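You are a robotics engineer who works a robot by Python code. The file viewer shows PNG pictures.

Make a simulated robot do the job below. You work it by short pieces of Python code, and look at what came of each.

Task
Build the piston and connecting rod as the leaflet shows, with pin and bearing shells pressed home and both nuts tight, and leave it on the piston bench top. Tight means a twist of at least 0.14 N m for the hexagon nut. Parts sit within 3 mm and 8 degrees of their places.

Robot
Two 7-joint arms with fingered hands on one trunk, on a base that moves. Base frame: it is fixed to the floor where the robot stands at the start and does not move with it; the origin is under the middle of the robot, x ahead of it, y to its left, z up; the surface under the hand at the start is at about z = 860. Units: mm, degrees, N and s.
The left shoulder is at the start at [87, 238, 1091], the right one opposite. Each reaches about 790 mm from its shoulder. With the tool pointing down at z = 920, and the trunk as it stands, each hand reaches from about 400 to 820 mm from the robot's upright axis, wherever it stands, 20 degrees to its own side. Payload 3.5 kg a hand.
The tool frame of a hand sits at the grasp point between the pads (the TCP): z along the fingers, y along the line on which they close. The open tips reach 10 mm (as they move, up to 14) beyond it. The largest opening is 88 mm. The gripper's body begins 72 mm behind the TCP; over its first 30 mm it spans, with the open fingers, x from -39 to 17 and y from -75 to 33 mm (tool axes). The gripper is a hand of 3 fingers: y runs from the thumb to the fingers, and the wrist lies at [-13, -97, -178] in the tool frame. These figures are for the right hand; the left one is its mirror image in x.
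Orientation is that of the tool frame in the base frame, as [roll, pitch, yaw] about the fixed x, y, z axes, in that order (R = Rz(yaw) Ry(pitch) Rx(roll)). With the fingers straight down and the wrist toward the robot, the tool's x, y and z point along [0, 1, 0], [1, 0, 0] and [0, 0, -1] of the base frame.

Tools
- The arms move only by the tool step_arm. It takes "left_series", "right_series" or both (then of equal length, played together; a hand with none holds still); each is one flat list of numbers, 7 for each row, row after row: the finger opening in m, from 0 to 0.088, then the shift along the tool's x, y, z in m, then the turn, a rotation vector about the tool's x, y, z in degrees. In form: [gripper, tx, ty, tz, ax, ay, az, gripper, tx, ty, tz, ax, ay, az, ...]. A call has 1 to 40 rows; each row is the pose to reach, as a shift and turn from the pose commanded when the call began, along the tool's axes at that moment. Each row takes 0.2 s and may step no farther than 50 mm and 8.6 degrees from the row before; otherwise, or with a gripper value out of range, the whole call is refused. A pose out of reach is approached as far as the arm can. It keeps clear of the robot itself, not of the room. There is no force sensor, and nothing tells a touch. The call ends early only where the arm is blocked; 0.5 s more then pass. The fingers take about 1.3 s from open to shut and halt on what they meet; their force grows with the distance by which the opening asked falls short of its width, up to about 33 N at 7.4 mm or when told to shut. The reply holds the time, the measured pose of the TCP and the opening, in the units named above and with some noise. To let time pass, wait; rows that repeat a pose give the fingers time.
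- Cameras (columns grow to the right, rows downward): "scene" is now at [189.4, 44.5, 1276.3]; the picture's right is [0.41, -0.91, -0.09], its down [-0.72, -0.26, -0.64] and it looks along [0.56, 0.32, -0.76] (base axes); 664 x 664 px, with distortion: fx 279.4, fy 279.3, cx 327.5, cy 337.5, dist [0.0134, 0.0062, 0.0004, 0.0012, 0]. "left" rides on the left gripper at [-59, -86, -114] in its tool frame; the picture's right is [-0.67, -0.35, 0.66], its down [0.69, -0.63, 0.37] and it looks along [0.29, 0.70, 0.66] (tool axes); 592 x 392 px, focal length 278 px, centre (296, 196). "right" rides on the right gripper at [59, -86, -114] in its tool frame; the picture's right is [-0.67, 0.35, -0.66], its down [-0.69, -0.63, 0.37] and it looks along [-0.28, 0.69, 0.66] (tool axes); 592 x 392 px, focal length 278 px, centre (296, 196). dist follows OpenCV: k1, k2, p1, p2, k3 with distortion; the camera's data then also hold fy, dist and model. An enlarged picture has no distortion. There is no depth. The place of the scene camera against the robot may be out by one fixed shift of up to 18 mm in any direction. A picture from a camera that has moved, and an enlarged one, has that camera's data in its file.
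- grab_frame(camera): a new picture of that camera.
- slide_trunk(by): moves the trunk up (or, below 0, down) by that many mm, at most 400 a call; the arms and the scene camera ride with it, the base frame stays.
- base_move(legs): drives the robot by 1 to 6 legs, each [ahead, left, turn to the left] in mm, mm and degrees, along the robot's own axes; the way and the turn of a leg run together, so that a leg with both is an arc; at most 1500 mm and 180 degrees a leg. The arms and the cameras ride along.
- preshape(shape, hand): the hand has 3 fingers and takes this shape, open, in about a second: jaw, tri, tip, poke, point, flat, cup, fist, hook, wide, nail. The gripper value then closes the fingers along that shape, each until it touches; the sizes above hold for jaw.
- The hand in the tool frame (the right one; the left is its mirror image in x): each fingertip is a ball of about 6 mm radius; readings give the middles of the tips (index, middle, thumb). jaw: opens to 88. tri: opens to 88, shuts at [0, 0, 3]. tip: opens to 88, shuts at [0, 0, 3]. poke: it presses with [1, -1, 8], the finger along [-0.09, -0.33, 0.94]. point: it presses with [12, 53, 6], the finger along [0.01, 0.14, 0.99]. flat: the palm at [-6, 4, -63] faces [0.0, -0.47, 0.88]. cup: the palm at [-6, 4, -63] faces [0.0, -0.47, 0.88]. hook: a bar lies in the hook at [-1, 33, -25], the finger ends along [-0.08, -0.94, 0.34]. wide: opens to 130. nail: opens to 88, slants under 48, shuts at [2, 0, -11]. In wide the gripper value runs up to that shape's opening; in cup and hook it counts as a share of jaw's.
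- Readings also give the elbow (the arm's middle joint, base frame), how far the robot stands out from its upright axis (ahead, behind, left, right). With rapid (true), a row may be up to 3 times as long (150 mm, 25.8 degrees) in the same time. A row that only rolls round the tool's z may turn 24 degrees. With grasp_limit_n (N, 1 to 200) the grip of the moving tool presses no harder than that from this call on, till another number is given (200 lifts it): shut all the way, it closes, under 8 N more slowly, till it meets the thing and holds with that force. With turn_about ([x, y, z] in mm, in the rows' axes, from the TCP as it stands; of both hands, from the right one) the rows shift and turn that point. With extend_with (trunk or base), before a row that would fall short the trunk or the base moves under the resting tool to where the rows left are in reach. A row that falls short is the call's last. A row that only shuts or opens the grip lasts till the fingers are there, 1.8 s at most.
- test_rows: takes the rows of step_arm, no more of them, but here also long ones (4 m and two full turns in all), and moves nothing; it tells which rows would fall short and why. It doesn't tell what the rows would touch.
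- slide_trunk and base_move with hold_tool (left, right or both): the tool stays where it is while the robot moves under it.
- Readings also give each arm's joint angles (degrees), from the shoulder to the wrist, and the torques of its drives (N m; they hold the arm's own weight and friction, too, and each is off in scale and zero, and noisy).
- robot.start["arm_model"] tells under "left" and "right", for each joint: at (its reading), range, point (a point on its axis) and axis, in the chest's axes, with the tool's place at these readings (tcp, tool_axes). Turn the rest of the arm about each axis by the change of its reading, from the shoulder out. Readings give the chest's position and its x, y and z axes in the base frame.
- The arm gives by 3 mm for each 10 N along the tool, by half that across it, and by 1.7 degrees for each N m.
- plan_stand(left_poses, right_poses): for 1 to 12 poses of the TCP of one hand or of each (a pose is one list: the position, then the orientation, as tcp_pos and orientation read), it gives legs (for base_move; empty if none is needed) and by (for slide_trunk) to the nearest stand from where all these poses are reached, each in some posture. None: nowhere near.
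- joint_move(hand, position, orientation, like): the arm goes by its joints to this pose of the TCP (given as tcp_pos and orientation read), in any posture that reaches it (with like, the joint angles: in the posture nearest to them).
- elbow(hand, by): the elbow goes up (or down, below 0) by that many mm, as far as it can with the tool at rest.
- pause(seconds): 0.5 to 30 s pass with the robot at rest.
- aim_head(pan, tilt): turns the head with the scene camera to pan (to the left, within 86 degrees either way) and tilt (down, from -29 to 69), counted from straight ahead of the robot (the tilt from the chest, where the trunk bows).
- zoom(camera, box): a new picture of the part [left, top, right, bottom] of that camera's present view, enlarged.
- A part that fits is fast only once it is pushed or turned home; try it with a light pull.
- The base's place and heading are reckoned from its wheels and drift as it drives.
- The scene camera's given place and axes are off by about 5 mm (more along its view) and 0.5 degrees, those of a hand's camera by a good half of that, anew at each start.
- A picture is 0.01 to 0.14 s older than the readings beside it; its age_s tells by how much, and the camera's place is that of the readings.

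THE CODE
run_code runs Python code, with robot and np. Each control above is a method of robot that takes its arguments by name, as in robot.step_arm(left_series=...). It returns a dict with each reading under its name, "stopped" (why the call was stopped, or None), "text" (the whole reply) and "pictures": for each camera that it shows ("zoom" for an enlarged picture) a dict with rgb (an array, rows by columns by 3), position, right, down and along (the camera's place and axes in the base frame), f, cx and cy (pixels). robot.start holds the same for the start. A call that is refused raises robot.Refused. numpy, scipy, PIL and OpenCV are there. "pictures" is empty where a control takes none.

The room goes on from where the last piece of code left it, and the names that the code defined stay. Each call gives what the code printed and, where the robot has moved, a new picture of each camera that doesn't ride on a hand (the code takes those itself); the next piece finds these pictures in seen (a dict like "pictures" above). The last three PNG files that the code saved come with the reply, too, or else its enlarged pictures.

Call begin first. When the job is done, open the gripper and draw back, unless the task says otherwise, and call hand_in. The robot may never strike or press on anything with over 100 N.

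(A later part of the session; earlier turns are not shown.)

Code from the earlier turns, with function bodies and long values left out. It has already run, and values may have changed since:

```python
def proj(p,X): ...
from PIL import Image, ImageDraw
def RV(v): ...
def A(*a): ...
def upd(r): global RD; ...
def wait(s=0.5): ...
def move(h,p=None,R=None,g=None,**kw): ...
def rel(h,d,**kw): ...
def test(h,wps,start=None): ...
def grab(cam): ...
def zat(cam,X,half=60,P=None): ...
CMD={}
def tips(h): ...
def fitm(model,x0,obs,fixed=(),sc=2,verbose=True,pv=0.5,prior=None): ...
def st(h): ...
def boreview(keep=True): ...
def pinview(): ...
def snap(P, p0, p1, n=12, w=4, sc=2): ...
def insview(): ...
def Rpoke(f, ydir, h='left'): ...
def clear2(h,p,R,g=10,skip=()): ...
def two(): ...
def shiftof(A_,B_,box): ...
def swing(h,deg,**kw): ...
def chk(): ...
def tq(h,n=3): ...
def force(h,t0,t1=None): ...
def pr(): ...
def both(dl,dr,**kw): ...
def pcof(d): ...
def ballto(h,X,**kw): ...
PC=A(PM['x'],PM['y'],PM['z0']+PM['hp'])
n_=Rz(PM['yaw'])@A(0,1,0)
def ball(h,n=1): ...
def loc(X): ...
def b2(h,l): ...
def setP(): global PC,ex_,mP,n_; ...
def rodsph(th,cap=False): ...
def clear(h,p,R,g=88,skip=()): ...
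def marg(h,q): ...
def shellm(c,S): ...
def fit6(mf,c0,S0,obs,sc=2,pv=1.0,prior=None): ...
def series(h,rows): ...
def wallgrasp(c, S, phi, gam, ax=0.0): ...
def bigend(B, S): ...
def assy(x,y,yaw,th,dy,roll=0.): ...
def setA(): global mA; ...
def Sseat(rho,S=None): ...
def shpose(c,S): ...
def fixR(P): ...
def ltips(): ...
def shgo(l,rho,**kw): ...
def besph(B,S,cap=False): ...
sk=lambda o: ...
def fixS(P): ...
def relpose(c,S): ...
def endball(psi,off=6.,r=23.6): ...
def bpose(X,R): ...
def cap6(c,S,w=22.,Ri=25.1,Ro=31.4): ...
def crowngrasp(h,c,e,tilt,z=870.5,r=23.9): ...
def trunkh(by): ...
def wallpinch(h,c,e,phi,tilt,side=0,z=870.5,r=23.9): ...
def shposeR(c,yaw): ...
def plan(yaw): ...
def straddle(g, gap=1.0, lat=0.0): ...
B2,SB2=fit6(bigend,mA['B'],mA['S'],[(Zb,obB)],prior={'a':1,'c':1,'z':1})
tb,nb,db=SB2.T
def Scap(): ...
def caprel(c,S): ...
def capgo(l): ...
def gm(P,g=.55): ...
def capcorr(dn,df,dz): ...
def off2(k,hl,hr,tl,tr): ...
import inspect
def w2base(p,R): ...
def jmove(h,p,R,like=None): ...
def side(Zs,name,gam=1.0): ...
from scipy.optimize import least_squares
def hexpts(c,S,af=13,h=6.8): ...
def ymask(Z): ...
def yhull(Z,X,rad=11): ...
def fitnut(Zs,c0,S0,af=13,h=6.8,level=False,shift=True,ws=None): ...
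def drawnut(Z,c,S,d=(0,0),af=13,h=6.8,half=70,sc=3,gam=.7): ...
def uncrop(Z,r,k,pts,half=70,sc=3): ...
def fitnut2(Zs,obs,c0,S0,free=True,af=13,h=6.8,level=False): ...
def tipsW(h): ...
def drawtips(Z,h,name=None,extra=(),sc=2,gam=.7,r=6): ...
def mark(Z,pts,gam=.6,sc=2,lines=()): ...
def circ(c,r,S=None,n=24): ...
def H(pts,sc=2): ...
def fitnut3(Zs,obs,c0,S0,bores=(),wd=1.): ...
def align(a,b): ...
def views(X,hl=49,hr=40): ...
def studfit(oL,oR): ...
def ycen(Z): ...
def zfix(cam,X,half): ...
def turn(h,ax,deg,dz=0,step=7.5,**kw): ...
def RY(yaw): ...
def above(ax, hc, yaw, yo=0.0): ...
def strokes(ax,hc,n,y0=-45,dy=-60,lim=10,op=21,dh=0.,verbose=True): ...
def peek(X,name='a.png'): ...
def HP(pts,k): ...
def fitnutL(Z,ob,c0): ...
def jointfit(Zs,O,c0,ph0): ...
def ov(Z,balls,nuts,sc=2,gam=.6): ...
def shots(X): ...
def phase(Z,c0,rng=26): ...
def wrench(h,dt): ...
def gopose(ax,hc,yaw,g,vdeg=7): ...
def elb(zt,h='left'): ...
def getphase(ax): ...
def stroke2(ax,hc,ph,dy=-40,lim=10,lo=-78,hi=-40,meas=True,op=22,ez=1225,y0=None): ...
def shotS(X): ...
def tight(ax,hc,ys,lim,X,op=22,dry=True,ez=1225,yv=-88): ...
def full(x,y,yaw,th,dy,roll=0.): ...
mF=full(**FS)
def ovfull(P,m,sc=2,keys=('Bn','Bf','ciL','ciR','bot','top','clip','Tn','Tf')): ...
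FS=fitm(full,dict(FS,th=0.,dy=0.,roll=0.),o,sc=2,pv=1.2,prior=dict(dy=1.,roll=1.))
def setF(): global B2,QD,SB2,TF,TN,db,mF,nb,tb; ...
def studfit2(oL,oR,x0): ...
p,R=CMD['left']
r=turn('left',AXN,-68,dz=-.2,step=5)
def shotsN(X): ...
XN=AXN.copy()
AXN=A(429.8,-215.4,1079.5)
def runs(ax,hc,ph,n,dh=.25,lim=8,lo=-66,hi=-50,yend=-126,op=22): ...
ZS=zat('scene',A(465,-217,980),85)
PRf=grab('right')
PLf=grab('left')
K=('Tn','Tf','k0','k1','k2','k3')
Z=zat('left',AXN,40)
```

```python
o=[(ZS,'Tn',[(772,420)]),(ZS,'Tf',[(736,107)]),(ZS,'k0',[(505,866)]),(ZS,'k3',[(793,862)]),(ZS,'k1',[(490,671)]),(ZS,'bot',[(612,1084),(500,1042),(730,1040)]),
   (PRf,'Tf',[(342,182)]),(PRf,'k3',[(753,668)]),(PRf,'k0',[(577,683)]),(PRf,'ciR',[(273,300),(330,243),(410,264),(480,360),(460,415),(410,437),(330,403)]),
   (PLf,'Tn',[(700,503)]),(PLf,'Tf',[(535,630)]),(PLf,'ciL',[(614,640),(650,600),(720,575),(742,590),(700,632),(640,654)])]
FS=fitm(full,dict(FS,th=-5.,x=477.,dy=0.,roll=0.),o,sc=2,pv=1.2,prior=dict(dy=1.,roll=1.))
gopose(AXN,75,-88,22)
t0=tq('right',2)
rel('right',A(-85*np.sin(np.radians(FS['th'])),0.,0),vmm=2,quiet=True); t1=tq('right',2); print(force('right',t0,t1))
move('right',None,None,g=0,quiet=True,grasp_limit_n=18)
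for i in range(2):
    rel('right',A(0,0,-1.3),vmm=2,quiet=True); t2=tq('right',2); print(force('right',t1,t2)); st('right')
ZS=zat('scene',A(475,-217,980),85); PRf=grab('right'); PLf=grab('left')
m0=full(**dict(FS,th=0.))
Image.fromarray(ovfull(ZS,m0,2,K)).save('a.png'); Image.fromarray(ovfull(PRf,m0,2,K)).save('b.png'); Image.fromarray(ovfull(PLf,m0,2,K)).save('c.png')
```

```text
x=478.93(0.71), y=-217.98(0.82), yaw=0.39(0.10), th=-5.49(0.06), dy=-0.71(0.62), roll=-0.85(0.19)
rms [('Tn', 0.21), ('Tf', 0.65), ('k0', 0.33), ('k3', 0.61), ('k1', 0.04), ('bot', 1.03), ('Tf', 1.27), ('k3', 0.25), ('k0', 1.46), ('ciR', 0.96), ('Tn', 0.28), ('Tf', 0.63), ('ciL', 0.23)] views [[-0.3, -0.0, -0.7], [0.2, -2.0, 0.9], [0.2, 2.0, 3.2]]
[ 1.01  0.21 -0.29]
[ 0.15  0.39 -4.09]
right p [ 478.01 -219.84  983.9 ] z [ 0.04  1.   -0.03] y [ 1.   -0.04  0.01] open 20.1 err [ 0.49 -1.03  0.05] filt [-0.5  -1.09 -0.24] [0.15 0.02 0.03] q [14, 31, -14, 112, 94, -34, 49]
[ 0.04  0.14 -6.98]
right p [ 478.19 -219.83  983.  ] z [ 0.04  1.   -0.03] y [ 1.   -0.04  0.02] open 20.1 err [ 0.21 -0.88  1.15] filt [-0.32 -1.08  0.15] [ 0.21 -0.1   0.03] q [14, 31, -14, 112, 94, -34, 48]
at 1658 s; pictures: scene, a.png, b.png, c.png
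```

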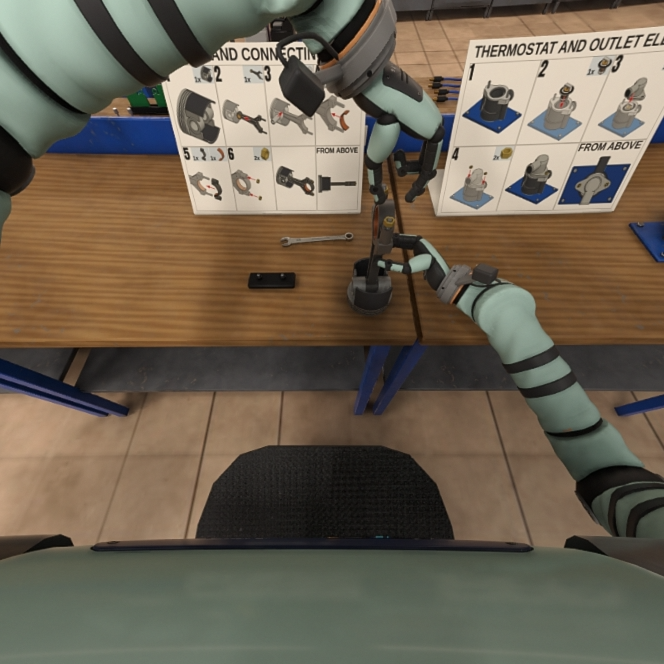

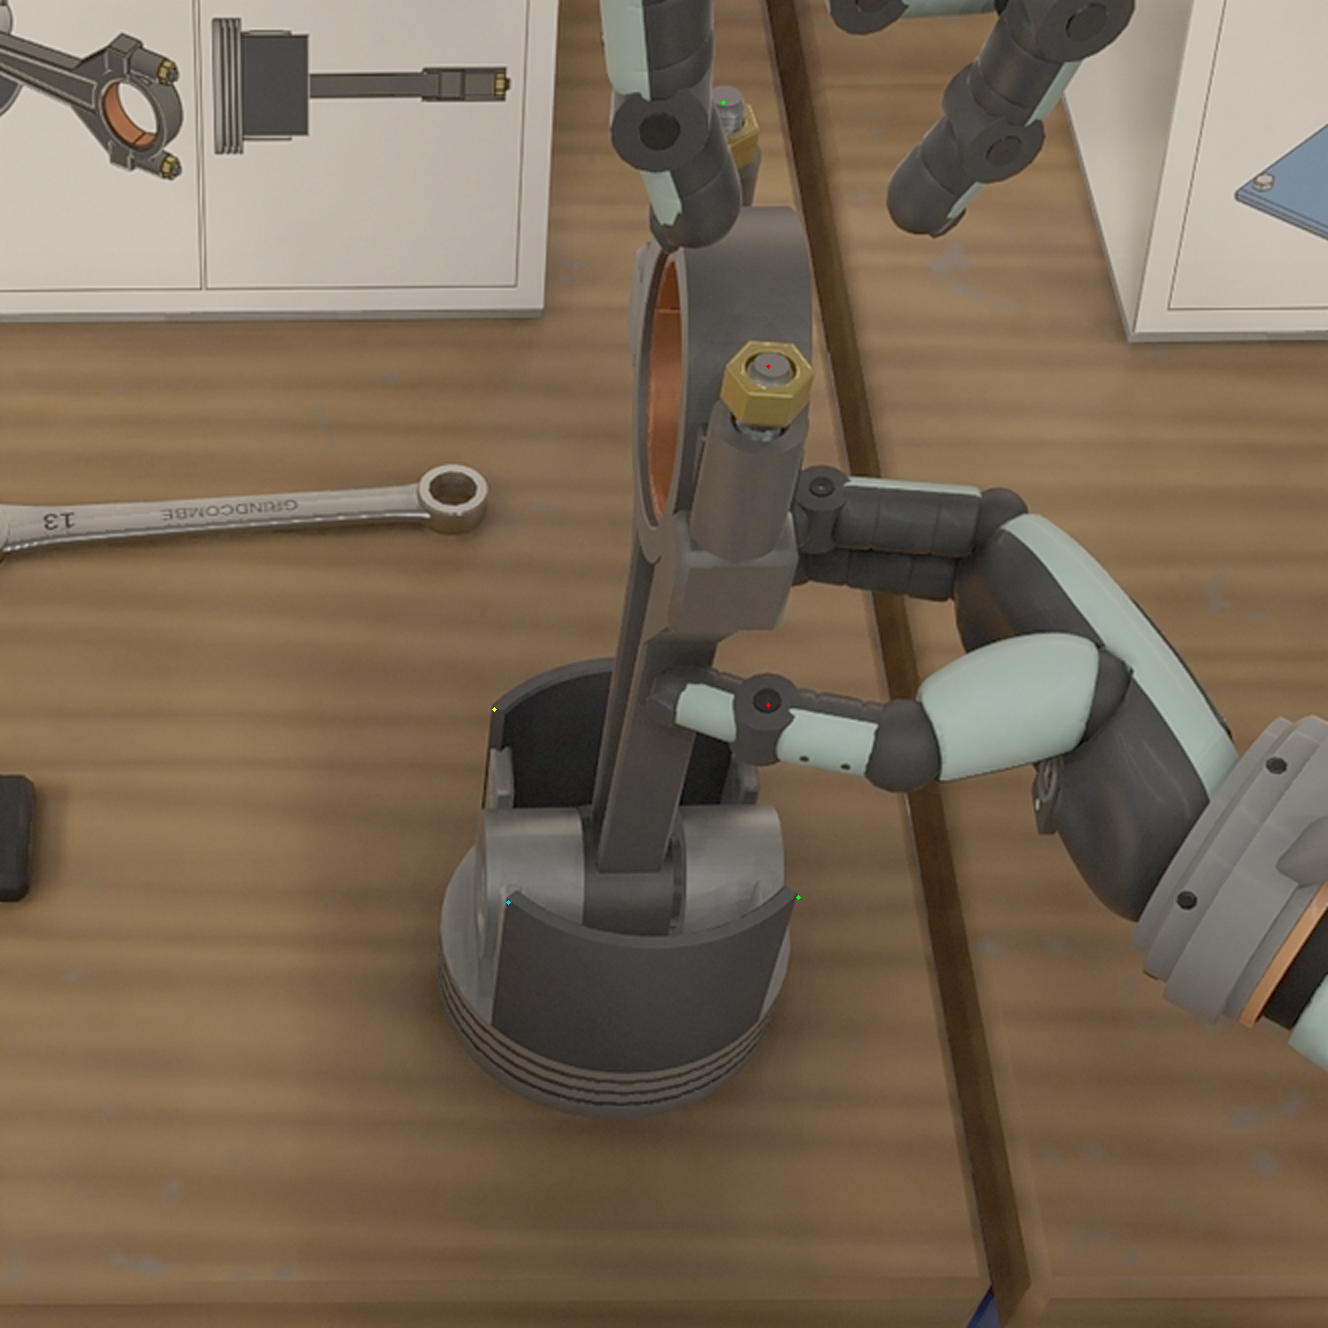

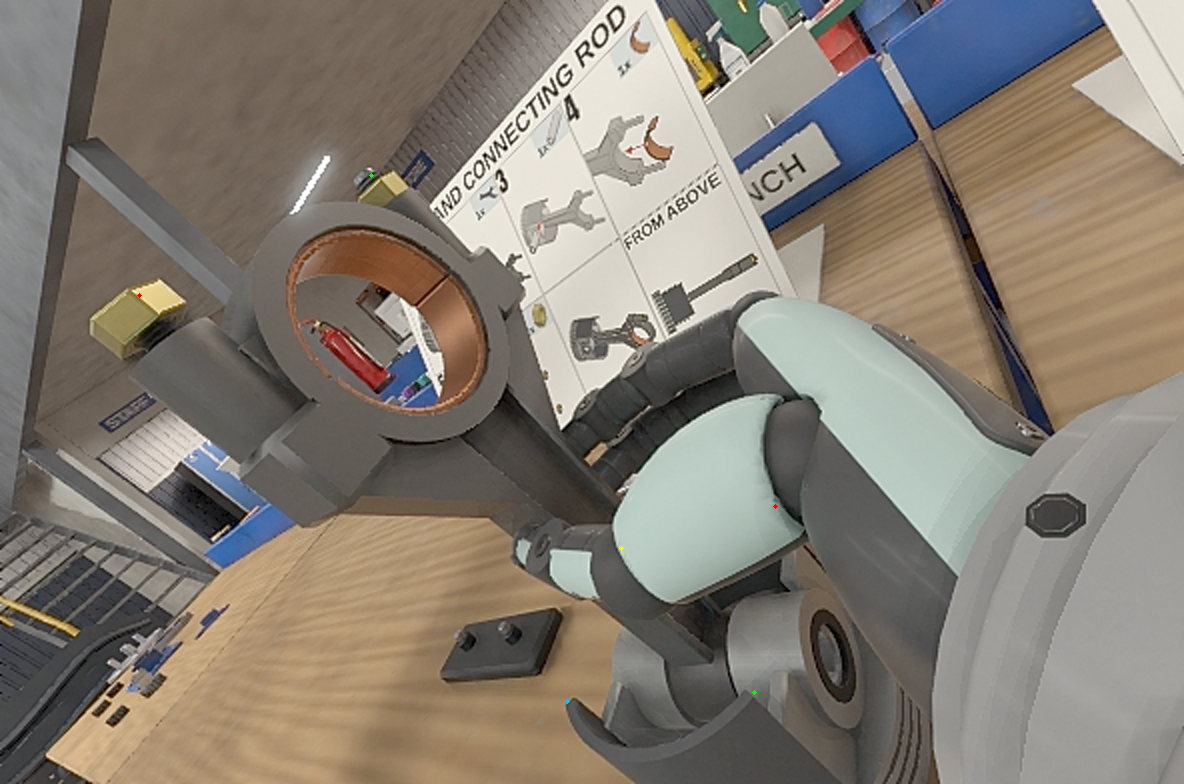

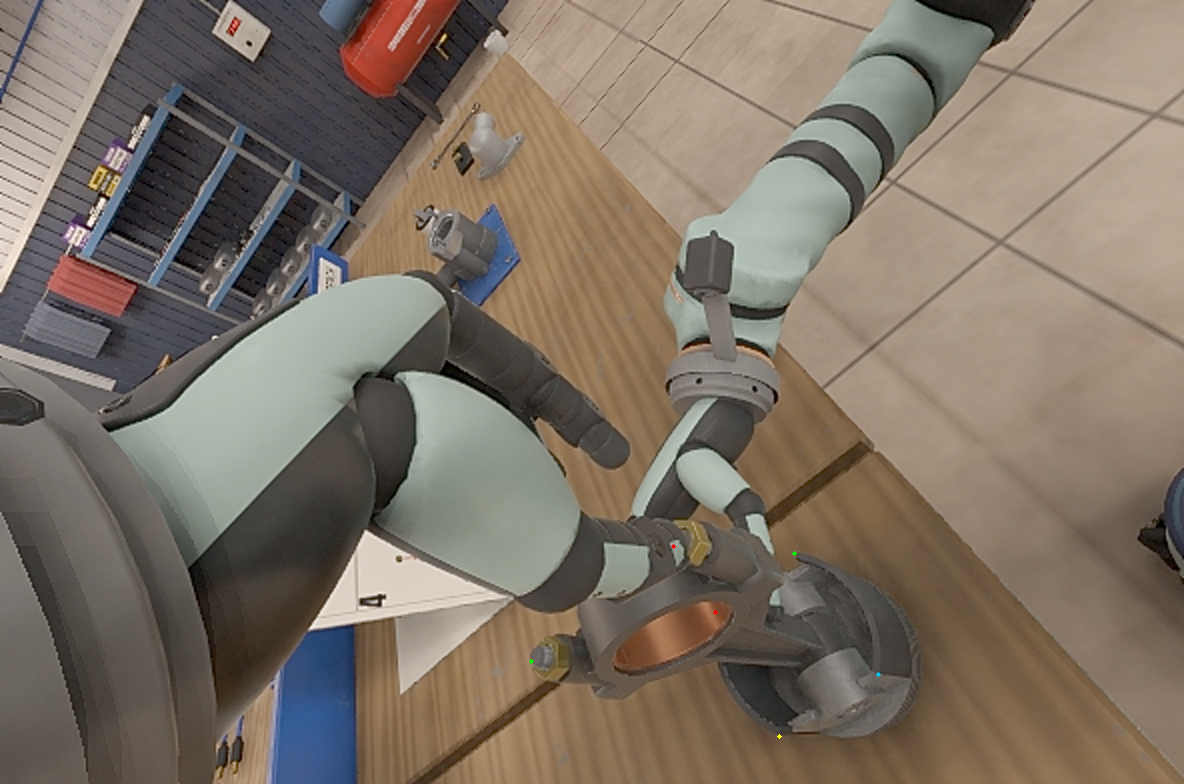

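```python
FS['th']=-.4; setF(); BIAS=np.zeros(3)
def cmdpic(Z):
    (pt,Rt),(pc,Rc)=Z['tool'],Z['cmd']; T=Rc@Rt.T; Q=dict(Z)
    Q['position']=pc+T@(Z['position']-pt)
    for k in ('right','down','along'): Q[k]=T@Z[k]
    return Q
def seenut(c):
    Z=cmdpic(zat('left',c,44)); f=phase(Z,c,rng=44); return Z,proj(Z,c+3.25*db)[0]+f[1],f[0],f[2]
def locate(c,obs,wz=.6,wxy=.15):
    def res(x):
        o=[]
        for Z,u,ph,s in obs: o+=list((proj(Z,x+3.25*db)[0]-u)*np.linalg.norm(x-Z['position'])/Z['f']/.6)
        return np.r_[o,(x-c)[:2]*wxy,(x[2]-c[2])*wz]
    r=least_squares(res,c); return r.x,np.abs(r.fun[:-3]).max()*.6
def posen(c,dh,yaw,g,vdeg=7):
    R=RY(yaw); return move('left',c+dh*db-R@A(0,0,3),R,g=g,vmm=4,vdeg=vdeg,quiet=True)
cN=B2-36*tb+30.7*db+A(-1.5,.5,0); print(cN)
posen(cN,25,-88,24); posen(cN,4,-120,24); wait(.5); o1=seenut(cN); posen(cN,4,-60,24); wait(.5); o2=seenut(cN)
print(o1[2:],o2[2:]); cN,e=locate(cN,[o1,o2]); print(cN,e,SB2.T@(cN-B2)); phN=o2[2]
def runs2(c,ph,n,hn,lim=8,lo=-66,hi=-50,yend=-126,op=23,pitch=1.5,dy=65):
    for i in range(n):
        y0=(ph+FS['yaw']-lo)%60+lo
        if y0>hi: y0=hi if y0-hi<lo+60-y0 else lo
        y1=max(y0-dy,yend); dh=max(.3,28.3-hn)
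        posen(c,dh,y0,op)
        move('left',None,None,g=0,quiet=True,grasp_limit_n=lim); T0=tips('left')[[0,2]].tolist()
        r=posen(c-.2*db,dh,y1,0); T1=tips('left')[[0,2]].tolist(); op1=RD['left_opening']
        if r['stopped']: print('STOP',r['stopped']); break
        move('left',None,None,g=op,quiet=True); o1=seenut(c); posen(c,dh,-60,op)
        if i%3==2: elb(1225)
        o2=seenut(c); p2=o2[2] if o2[3]>o1[3] else o1[2]
        d=(ph-p2-(y0-y1)+42)%60-42+(y0-y1); ph=p2; hn-=d/360*pitch; c=c-d/360*pitch*db
        c2,e=locate(c,[o1,o2],wz=1.5,wxy=1.)
        print(i,'y0',round(y0),'turned',round(d,1),'ph',o1[2],o2[2],o1[3],o2[3],'dc',c2-c,round(e,1),'hn',round(hn,2),T0,T1)
        bad=np.linalg.norm(c2-c)>2 or op1<3.5 or min(o1[3],o2[3])<5 or d<25; c=c2
        if bad: print('check'); break
    return c,ph,hn
cN,phN,hnN=runs2(cN,phN,2,30.7); print(cN); Image.fromarray(shotsN(cN)).save('a.png')
```

```text
[ 477.87 -216.47 1048.48] [-0.01  0.01  1.  ] [ 513.62 -215.68 1084.73] [ 441.62 -216.18 1084.22]
[ 440.16 -215.76 1078.92]
(np.float64(51.5), 8.42) (np.float64(53.5), 8.12)
[ 436.58 -216.64 1078.  ] 0.2530684461067056 [-41.09  -0.33  29.81]
0 y0 -66 turned 60.0 ph 53.5 54.0 8.36 8.22 dc [-1.2   1.74  0.01] 0.7 hn 30.45 [[-1.0, 8.8, 3.6], [0.1, -11.3, 3.3]] [[-1.1, 9.4, 4.5], [-0.9, -11.2, 2.0]]
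check
[ 435.38 -214.9  1077.76]
at 1673 s; pictures: scene, a.png
```

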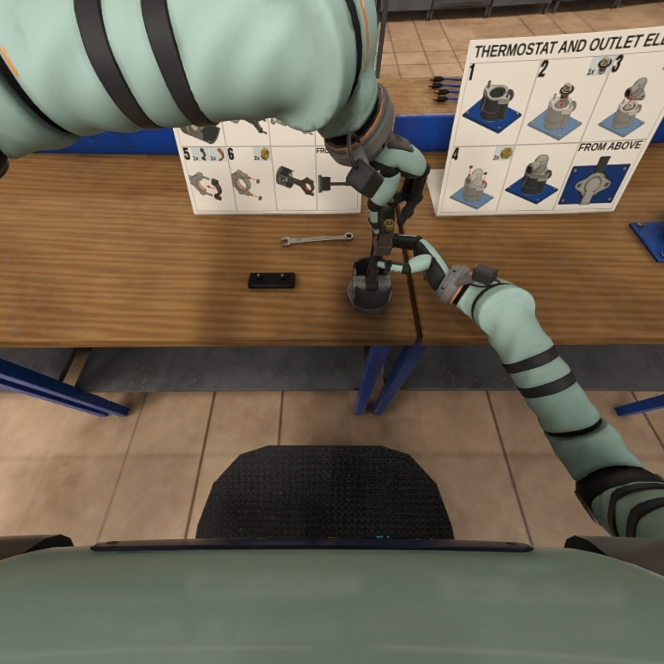

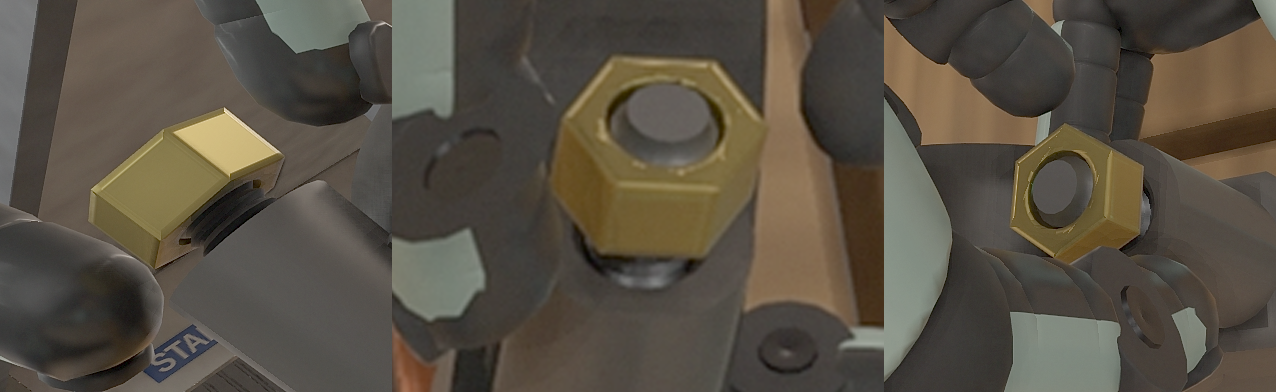

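```python
cN=A(437.3,-215.5,1077.8)
posen(cN,.3,-66,23); wait(.5); st('left'); i1=shotsN(cN)
move('left',None,None,g=0,quiet=True,grasp_limit_n=4); wait(.5); print(tips('left').tolist()); i2=shotsN(cN)
move('left',None,None,g=23,quiet=True)
posen(cN,.3,-96,23); wait(.5); i3=shotsN(cN)
Image.fromarray(np.concatenate([i1,i2,i3],0)).save('a.png')
```

```text
left p [ 436.78 -215.61 1081.43] z [ 0.01 -0.01 -1.  ] y [ 0.41 -0.91  0.01] open 21.9 err [-1.01 -0.04  0.3 ] filt [-0.49 -0.16  0.33] [ 0.16 -0.01 -0.1 ] q [98, 37, -67, 102, 103, -71, 44]
[[-1.6, 10.1, 4.7], [6.9, -1.7, -45.3], [0.4, -12.6, 4.2]]
at 1680 s; pictures: scene, a.png
```

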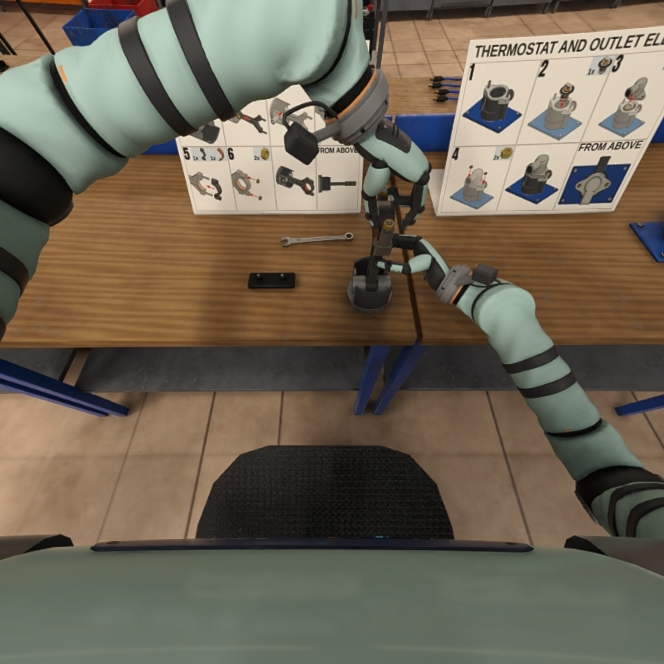

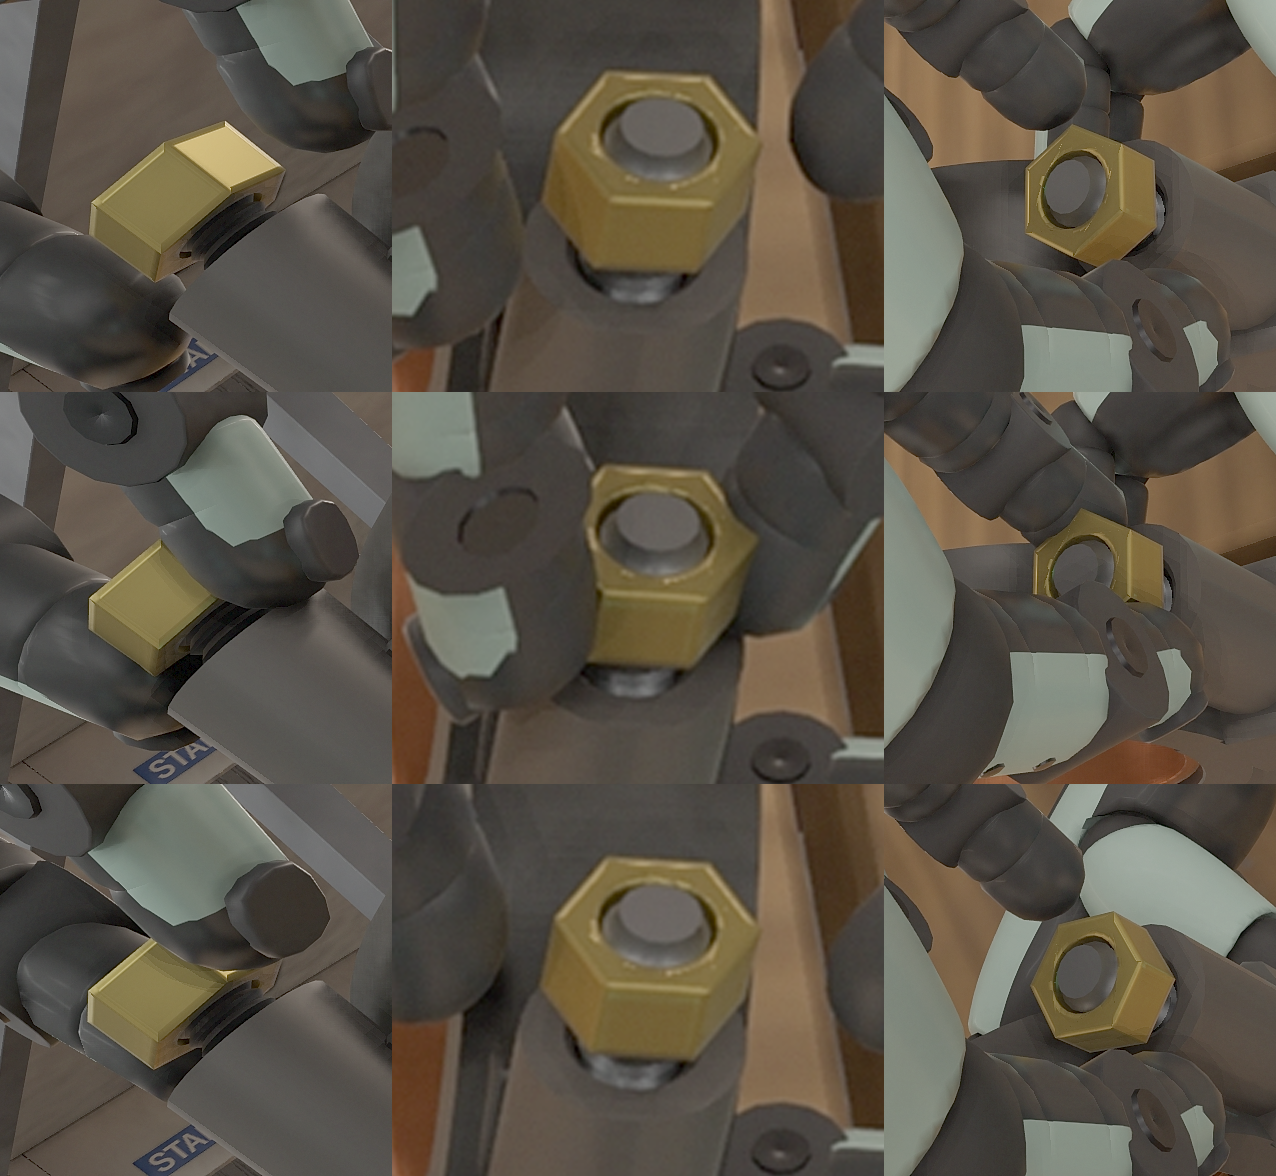

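```python
cN=A(437.0,-214.8,1077.9); hnN=29.8
def runs2(c,ph,n,hn,lim=8,lo=-64,hi=-48,yend=-128,op=23,pitch=1.5,dy=64):
    for i in range(n):
        y0=(ph+FS['yaw']-lo)%60+lo
        if y0>hi: y0=hi if y0-hi<lo+60-y0 else lo
        y1=max(y0-dy,yend); dh=max(.3,28.4-hn)
        posen(c,dh,y0,op)
        move('left',None,None,g=0,quiet=True,grasp_limit_n=lim); T0=tips('left')[[0,2]].tolist()
        r=posen(c-.2*db,dh,y1,0); T1=tips('left')[[0,2]].tolist(); op1=RD['left_opening']
        if r['stopped']: print('STOP',r['stopped']); break
        move('left',None,None,g=op,quiet=True); o1=seenut(c); posen(c,dh,-60,op)
        if i%3==2: elb(1225)
        o2=seenut(c); p2=o2[2] if o2[3]>o1[3] else o1[2]
        d=(ph-p2-(y0-y1)+42)%60-42+(y0-y1); ph=p2; hn-=d/360*pitch; c=c-d/360*pitch*db
        c2,e=locate(c,[o1,o2],wz=5,wxy=.1); dc=c2-c+A(1.2,0,0)
        print(i,'y0',round(y0),'turned',round(d,1),'ph',o1[2],o2[2],o1[3],o2[3],'dc',dc,round(e,1),'hn',round(hn,2),T0,T1)
        bad=np.linalg.norm(dc)>3 or op1<3.5 or min(o1[3],o2[3])<5 or d<30; c=c+.5*dc*[1,1,0]
        if bad: print('check'); break
    return c,ph,hn
cN,phN,hnN=runs2(cN,phN,7,hnN); print(cN); Image.fromarray(shotsN(cN)).save('a.png')
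```

```text
0 y0 -64 turned 59.0 ph 54.5 56.0 8.84 7.99 dc [-2.   -0.2  -0.05] 0.7 hn 29.55 [[-1.0, 7.9, 2.9], [0.0, -12.8, 2.2]] [[-1.3, 8.9, 3.2], [-1.0, -12.6, 2.0]]
1 y0 -64 turned 61.0 ph 53.5 54.0 8.72 8.15 dc [-0.83 -0.14 -0.1 ] 0.9 hn 29.3 [[-0.5, 7.4, 4.4], [0.1, -12.4, 1.9]] [[-0.5, 7.4, 4.4], [0.1, -12.4, 1.9]]
2 y0 -64 turned 61.0 ph 52.5 53.0 8.17 7.77 dc [-0.8   3.15 -0.09] 0.9 hn 29.05 [[-1.7, 9.3, 3.1], [-0.2, -11.8, 2.1]] [[-1.7, 9.3, 3.1], [0.5, -11.0, 2.0]]
check
[ 435.19 -213.41 1077.15]
at 1707 s; pictures: scene, a.png
```

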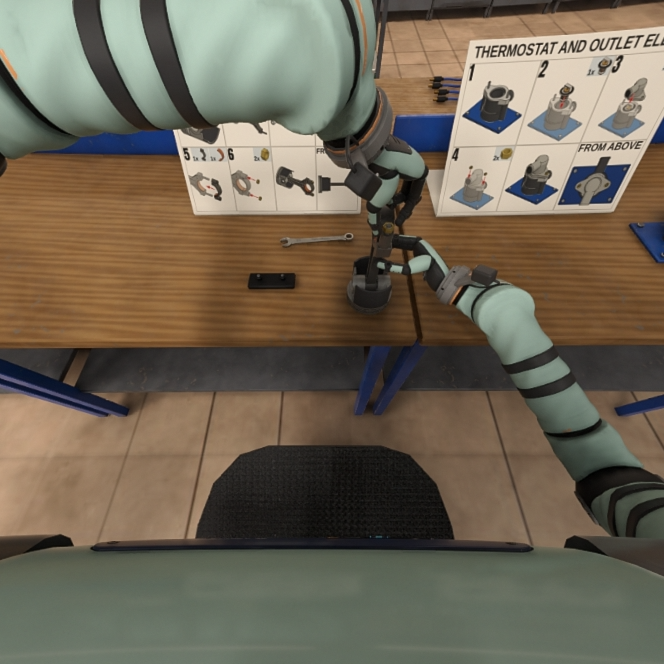

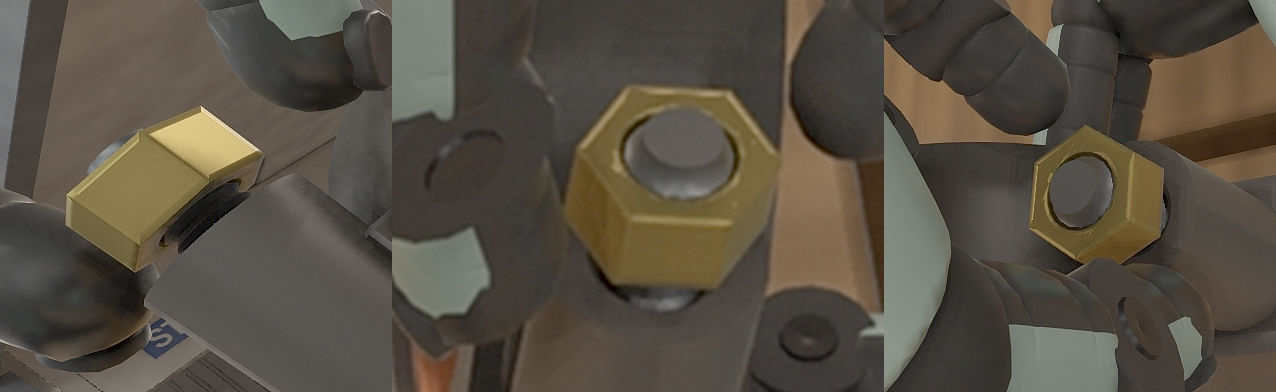

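```python
src=inspect.getsource(runs2).replace('np.linalg.norm(dc)>3','np.linalg.norm(dc)>4.5').replace('c=c+.5*dc','c=c+.4*dc')
exec(src)
cN=A(435.4,-213.8,1077.2)
cN,phN,hnN=runs2(cN,phN,7,hnN); print(cN); Image.fromarray(shotsN(cN)).save('a.png'); st('right')
```

```text
0 y0 -64 turned 59.0 ph 53.5 55.5 8.45 8.06 dc [-2.17  2.01 -0.09] 0.8 hn 28.8 [[-1.1, 8.4, 2.7], [0.3, -11.0, 2.2]] [[0.3, 9.0, 3.2], [-0.5, -11.0, 2.1]]
1 y0 -64 turned 59.5 ph 53.5 54 8.33 8.38 dc [-1.62 -0.57  0.  ] 0.4 hn 28.55 [[-0.8, 8.0, 3.5], [0.1, -12.0, 2.5]] [[-0.4, 8.2, 3.2], [-1.0, -12.0, 1.6]]
2 y0 -64 turned 59.0 ph 52.0 55.0 7.96 8.11 dc [-3.4   0.77 -0.16] 1.4 hn 28.31 [[-1.4, 9.4, 3.0], [-0.1, -12.3, 2.8]] [[-1.4, 9.4, 3.0], [-0.6, -10.5, 2.6]]
3 y0 -64 turned 61.5 ph 53.0 53.5 7.29 8.04 dc [-2.65  1.62 -0.07] 1.6 hn 28.05 [[-1.0, 11.0, 2.5], [-0.2, -11.6, 1.6]] [[-1.0, 11.0, 2.5], [0.1, -11.4, 2.3]]
4 y0 -64 turned 61.5 ph 52.0 54.0 8.44 8.3 dc [ 0.33  1.51 -0.28] 2.8 hn 27.79 [[-0.4, 11.0, 3.3], [0.3, -8.6, 3.0]] [[-0.4, 11.0, 3.3], [0.3, -8.6, 3.0]]
5 y0 -64 turned 58.0 ph 51.5 54.0 7.44 7.98 dc [-0.86 -0.84 -0.14] 1.3 hn 27.55 [[0.1, 10.0, 3.9], [-0.1, -11.4, 3.3]] [[0.1, 10.9, 4.9], [-0.6, -10.1, 2.1]]
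6 y0 -64 turned 55.5 ph 56.0 58.5 6.92 8.08 dc [-0.98  0.39 -0.19] 1.7 hn 27.32 [[-1.8, 6.2, 2.3], [-1.0, -6.2, 1.1]] [[-1.8, 6.2, 2.3], [-1.4, -3.4, 0.2]]
[ 430.87 -211.87 1075.48]
right p [ 477.76 -219.82  982.68] z [ 0.04  1.   -0.03] y [ 1.   -0.04  0.02] open 21.0 err [-1.46 -1.08 -1.05] filt [-0.75 -1.08 -0.17] [ 0.06 -0.24  0.04] q [14, 31, -14, 112, 95, -34, 47]
at 1768 s; pictures: scene, a.png
```

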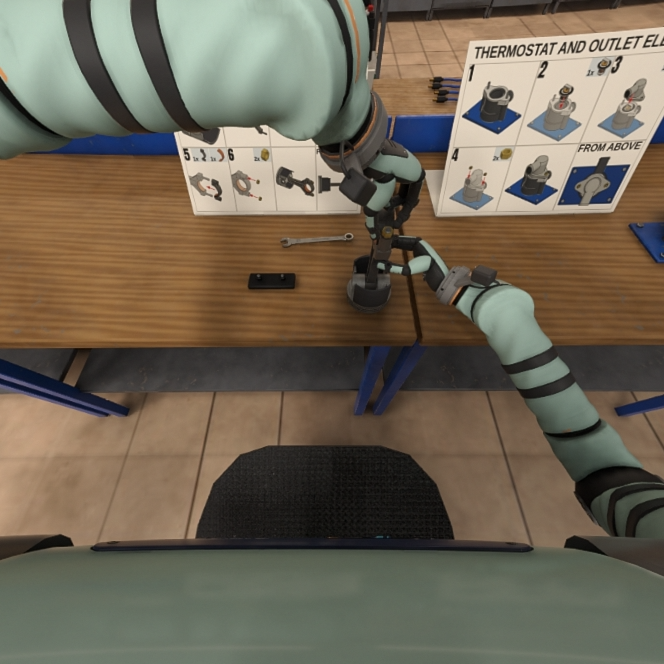

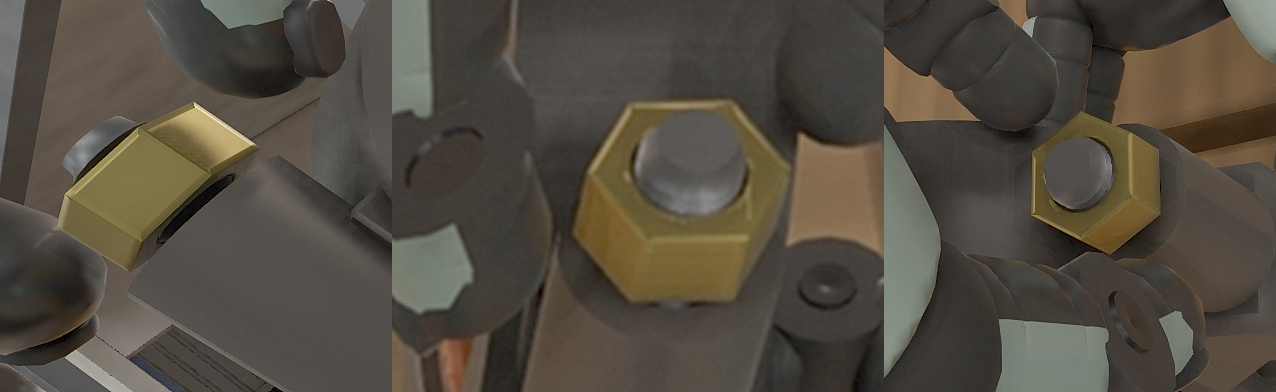

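```python
posen(cN+[0,30,0],55,-88,23); wait(.5)
ZS=zat('scene',A(475,-217,980),85); PRf=grab('right'); PLf=grab('left')
Image.fromarray(ovfull(ZS,mF,2,K)).save('a.png'); Image.fromarray(ovfull(PRf,mF,2,K)).save('b.png'); Image.fromarray(ovfull(PLf,mF,2,K)).save('c.png')
print(tips('right').tolist())
```

```text
[[5.1, 14.7, 2.7], [-9.3, 15.6, 3.5], [-0.2, -17.0, 2.6]]
at 1773 s; pictures: scene, a.png, b.png, c.png
```

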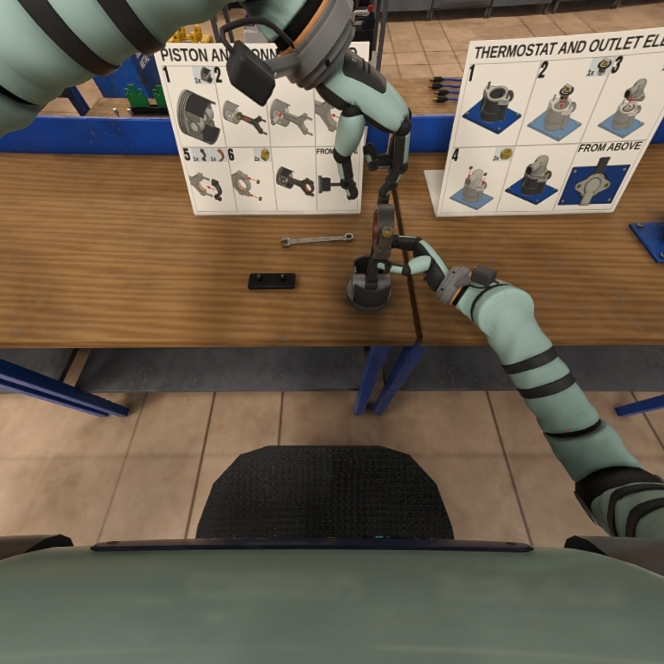

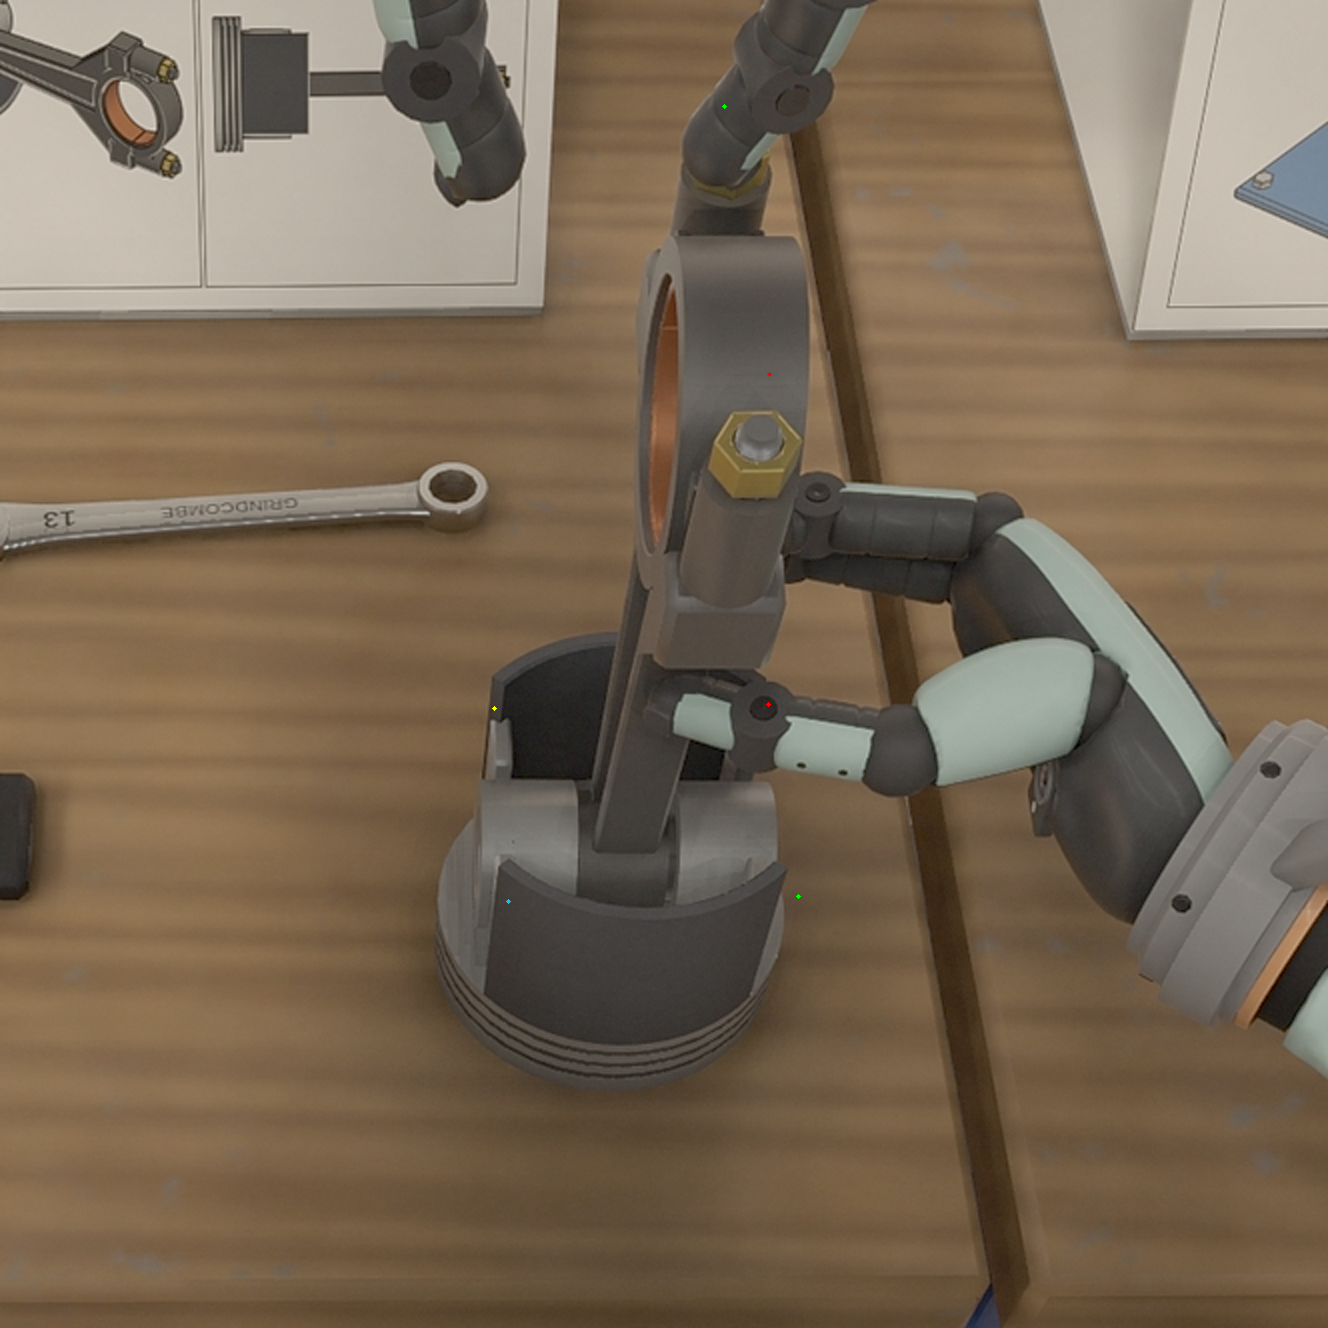

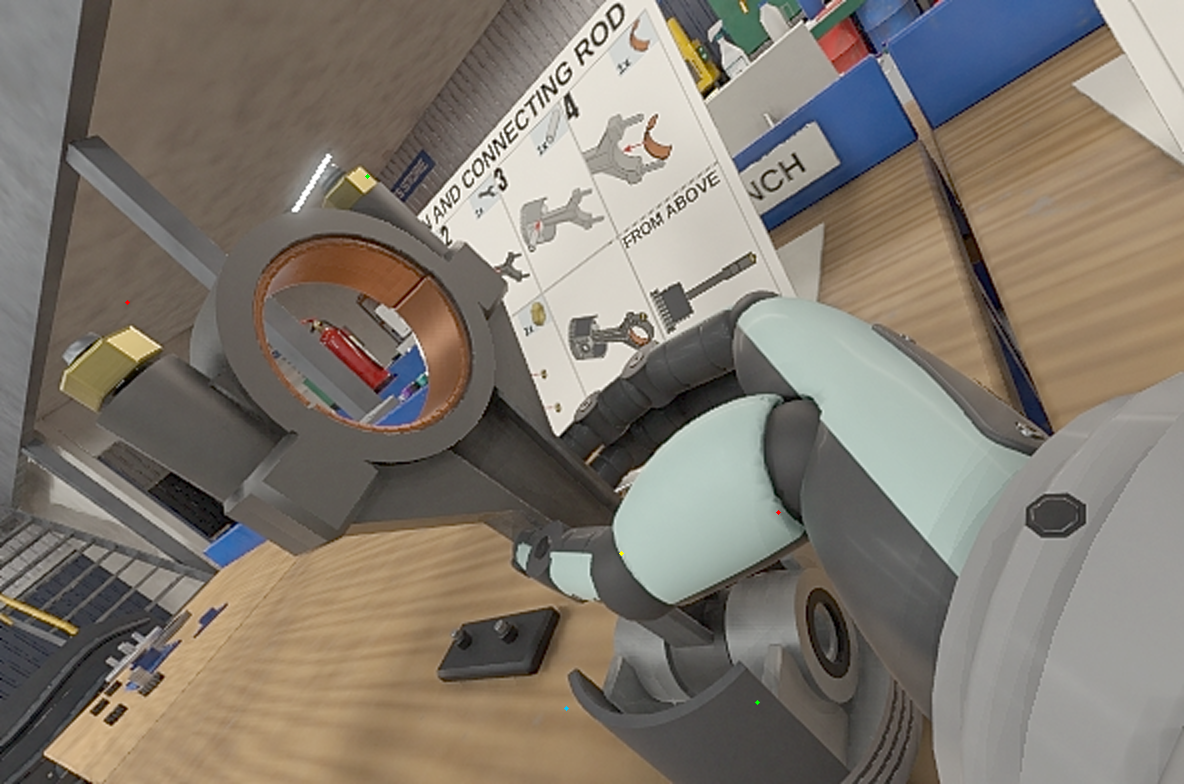

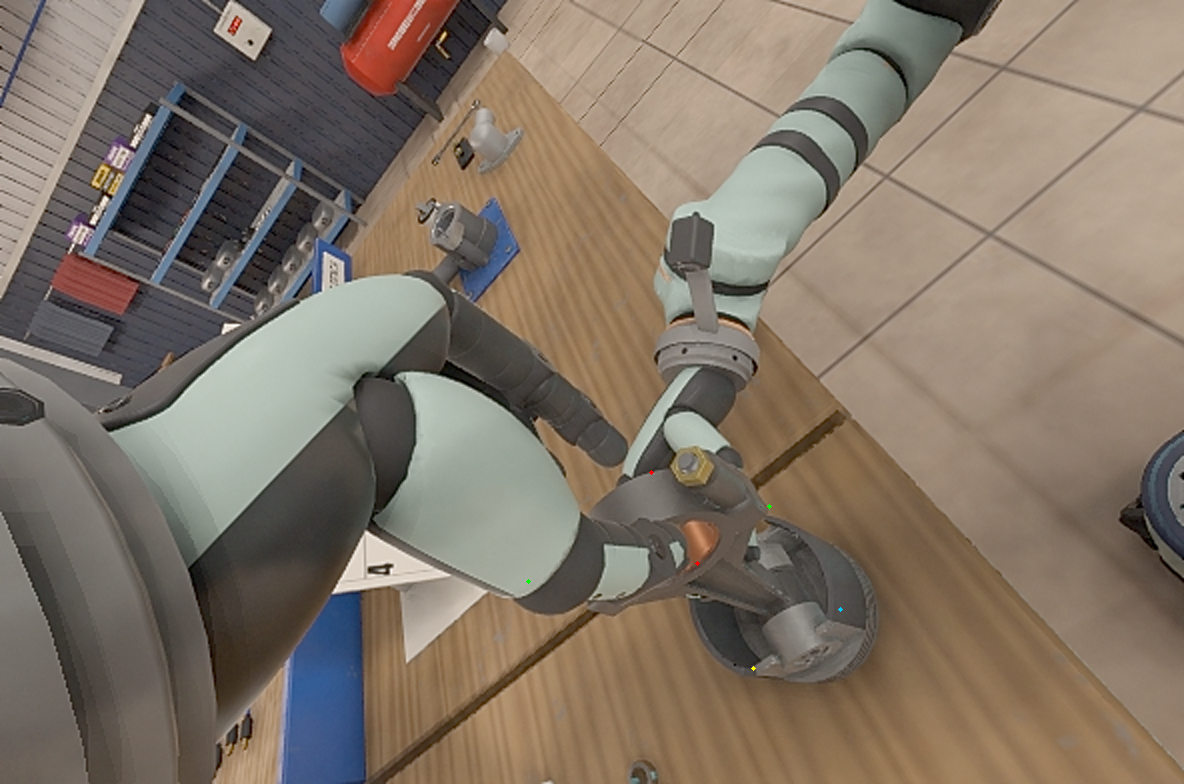

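```python
o=[(ZS,'Tn',[(761,431)]),(ZS,'k0',[(501,866)]),(ZS,'k3',[(786,868)]),(ZS,'k1',[(493,677)]),(ZS,'bot',[(612,1088),(500,1048),(730,1040)]),
   (PRf,'Tn',[(79,346)]),(PRf,'k3',[(740,663)]),(PRf,'k0',[(568,674)]),(PRf,'ciR',[(253,300),(315,238),(400,256),(471,360),(450,410),(390,433),(310,395)]),
   (PLf,'Tn',[(688,461)])]
FS=fitm(full,dict(FS,th=-6.,x=487.,dy=0.),o,sc=2,pv=1.2,prior=dict(dy=1.,roll=1.)); setF()
print(PC,n_)
t0=tq('right',2)
swing('right',-FS['th']+.3,quiet=True); t1=tq('right',2); print(force('right',t0,t1)); st('right')
FS['th']=0.3; setF()
ZS=zat('scene',A(485,-217,980),85); PRf=grab('right'); PLf=grab('left')
Image.fromarray(ovfull(ZS,mF,2,K)).save('a.png'); Image.fromarray(ovfull(PRf,mF,2,K)).save('b.png'); Image.fromarray(ovfull(PLf,mF,2,K)).save('c.png')
```

```text
x=487.26(0.87), y=-216.09(0.81), yaw=-0.74(0.12), th=-6.18(0.04), dy=-0.36(0.69), roll=-0.77(0.23)
rms [('Tn', 0.27), ('k0', 0.11), ('k3', 0.64), ('k1', 0.24), ('bot', 0.96), ('Tn', 0.06), ('k3', 0.13), ('k0', 1.33), ('ciR', 0.83), ('Tn', 0.02)] views [[-2.1, 1.5, 0.8], [-0.3, -1.2, -3.2], [2.8, -0.2, 0.9]]
[ 471.16 -214.26 1047.61] [-0.11  0.01  0.99] [ 503.08 -214.14 1087.27] [ 431.5  -213.32 1079.52]
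[ 487.26 -216.09  899.29] [0.01 1.   0.  ]
[-0.26 -0.69  1.95]
right p [ 487.51 -220.35  983.02] z [ 0.04  1.   -0.03] y [ 0.99 -0.04 -0.1 ] open 20.9 err [-0.42 -1.87 -0.48] filt [-0.47 -1.49 -0.36] [0.05 0.03 0.02] q [17, 34, -16, 111, 90, -35, 61]
[ 488.06 -214.46 1048.48] [0.01 0.01 1.  ] [ 524.25 -214.45 1084.29] [ 452.26 -213.52 1084.66]
at 1775 s; pictures: scene, a.png, b.png, c.png
```

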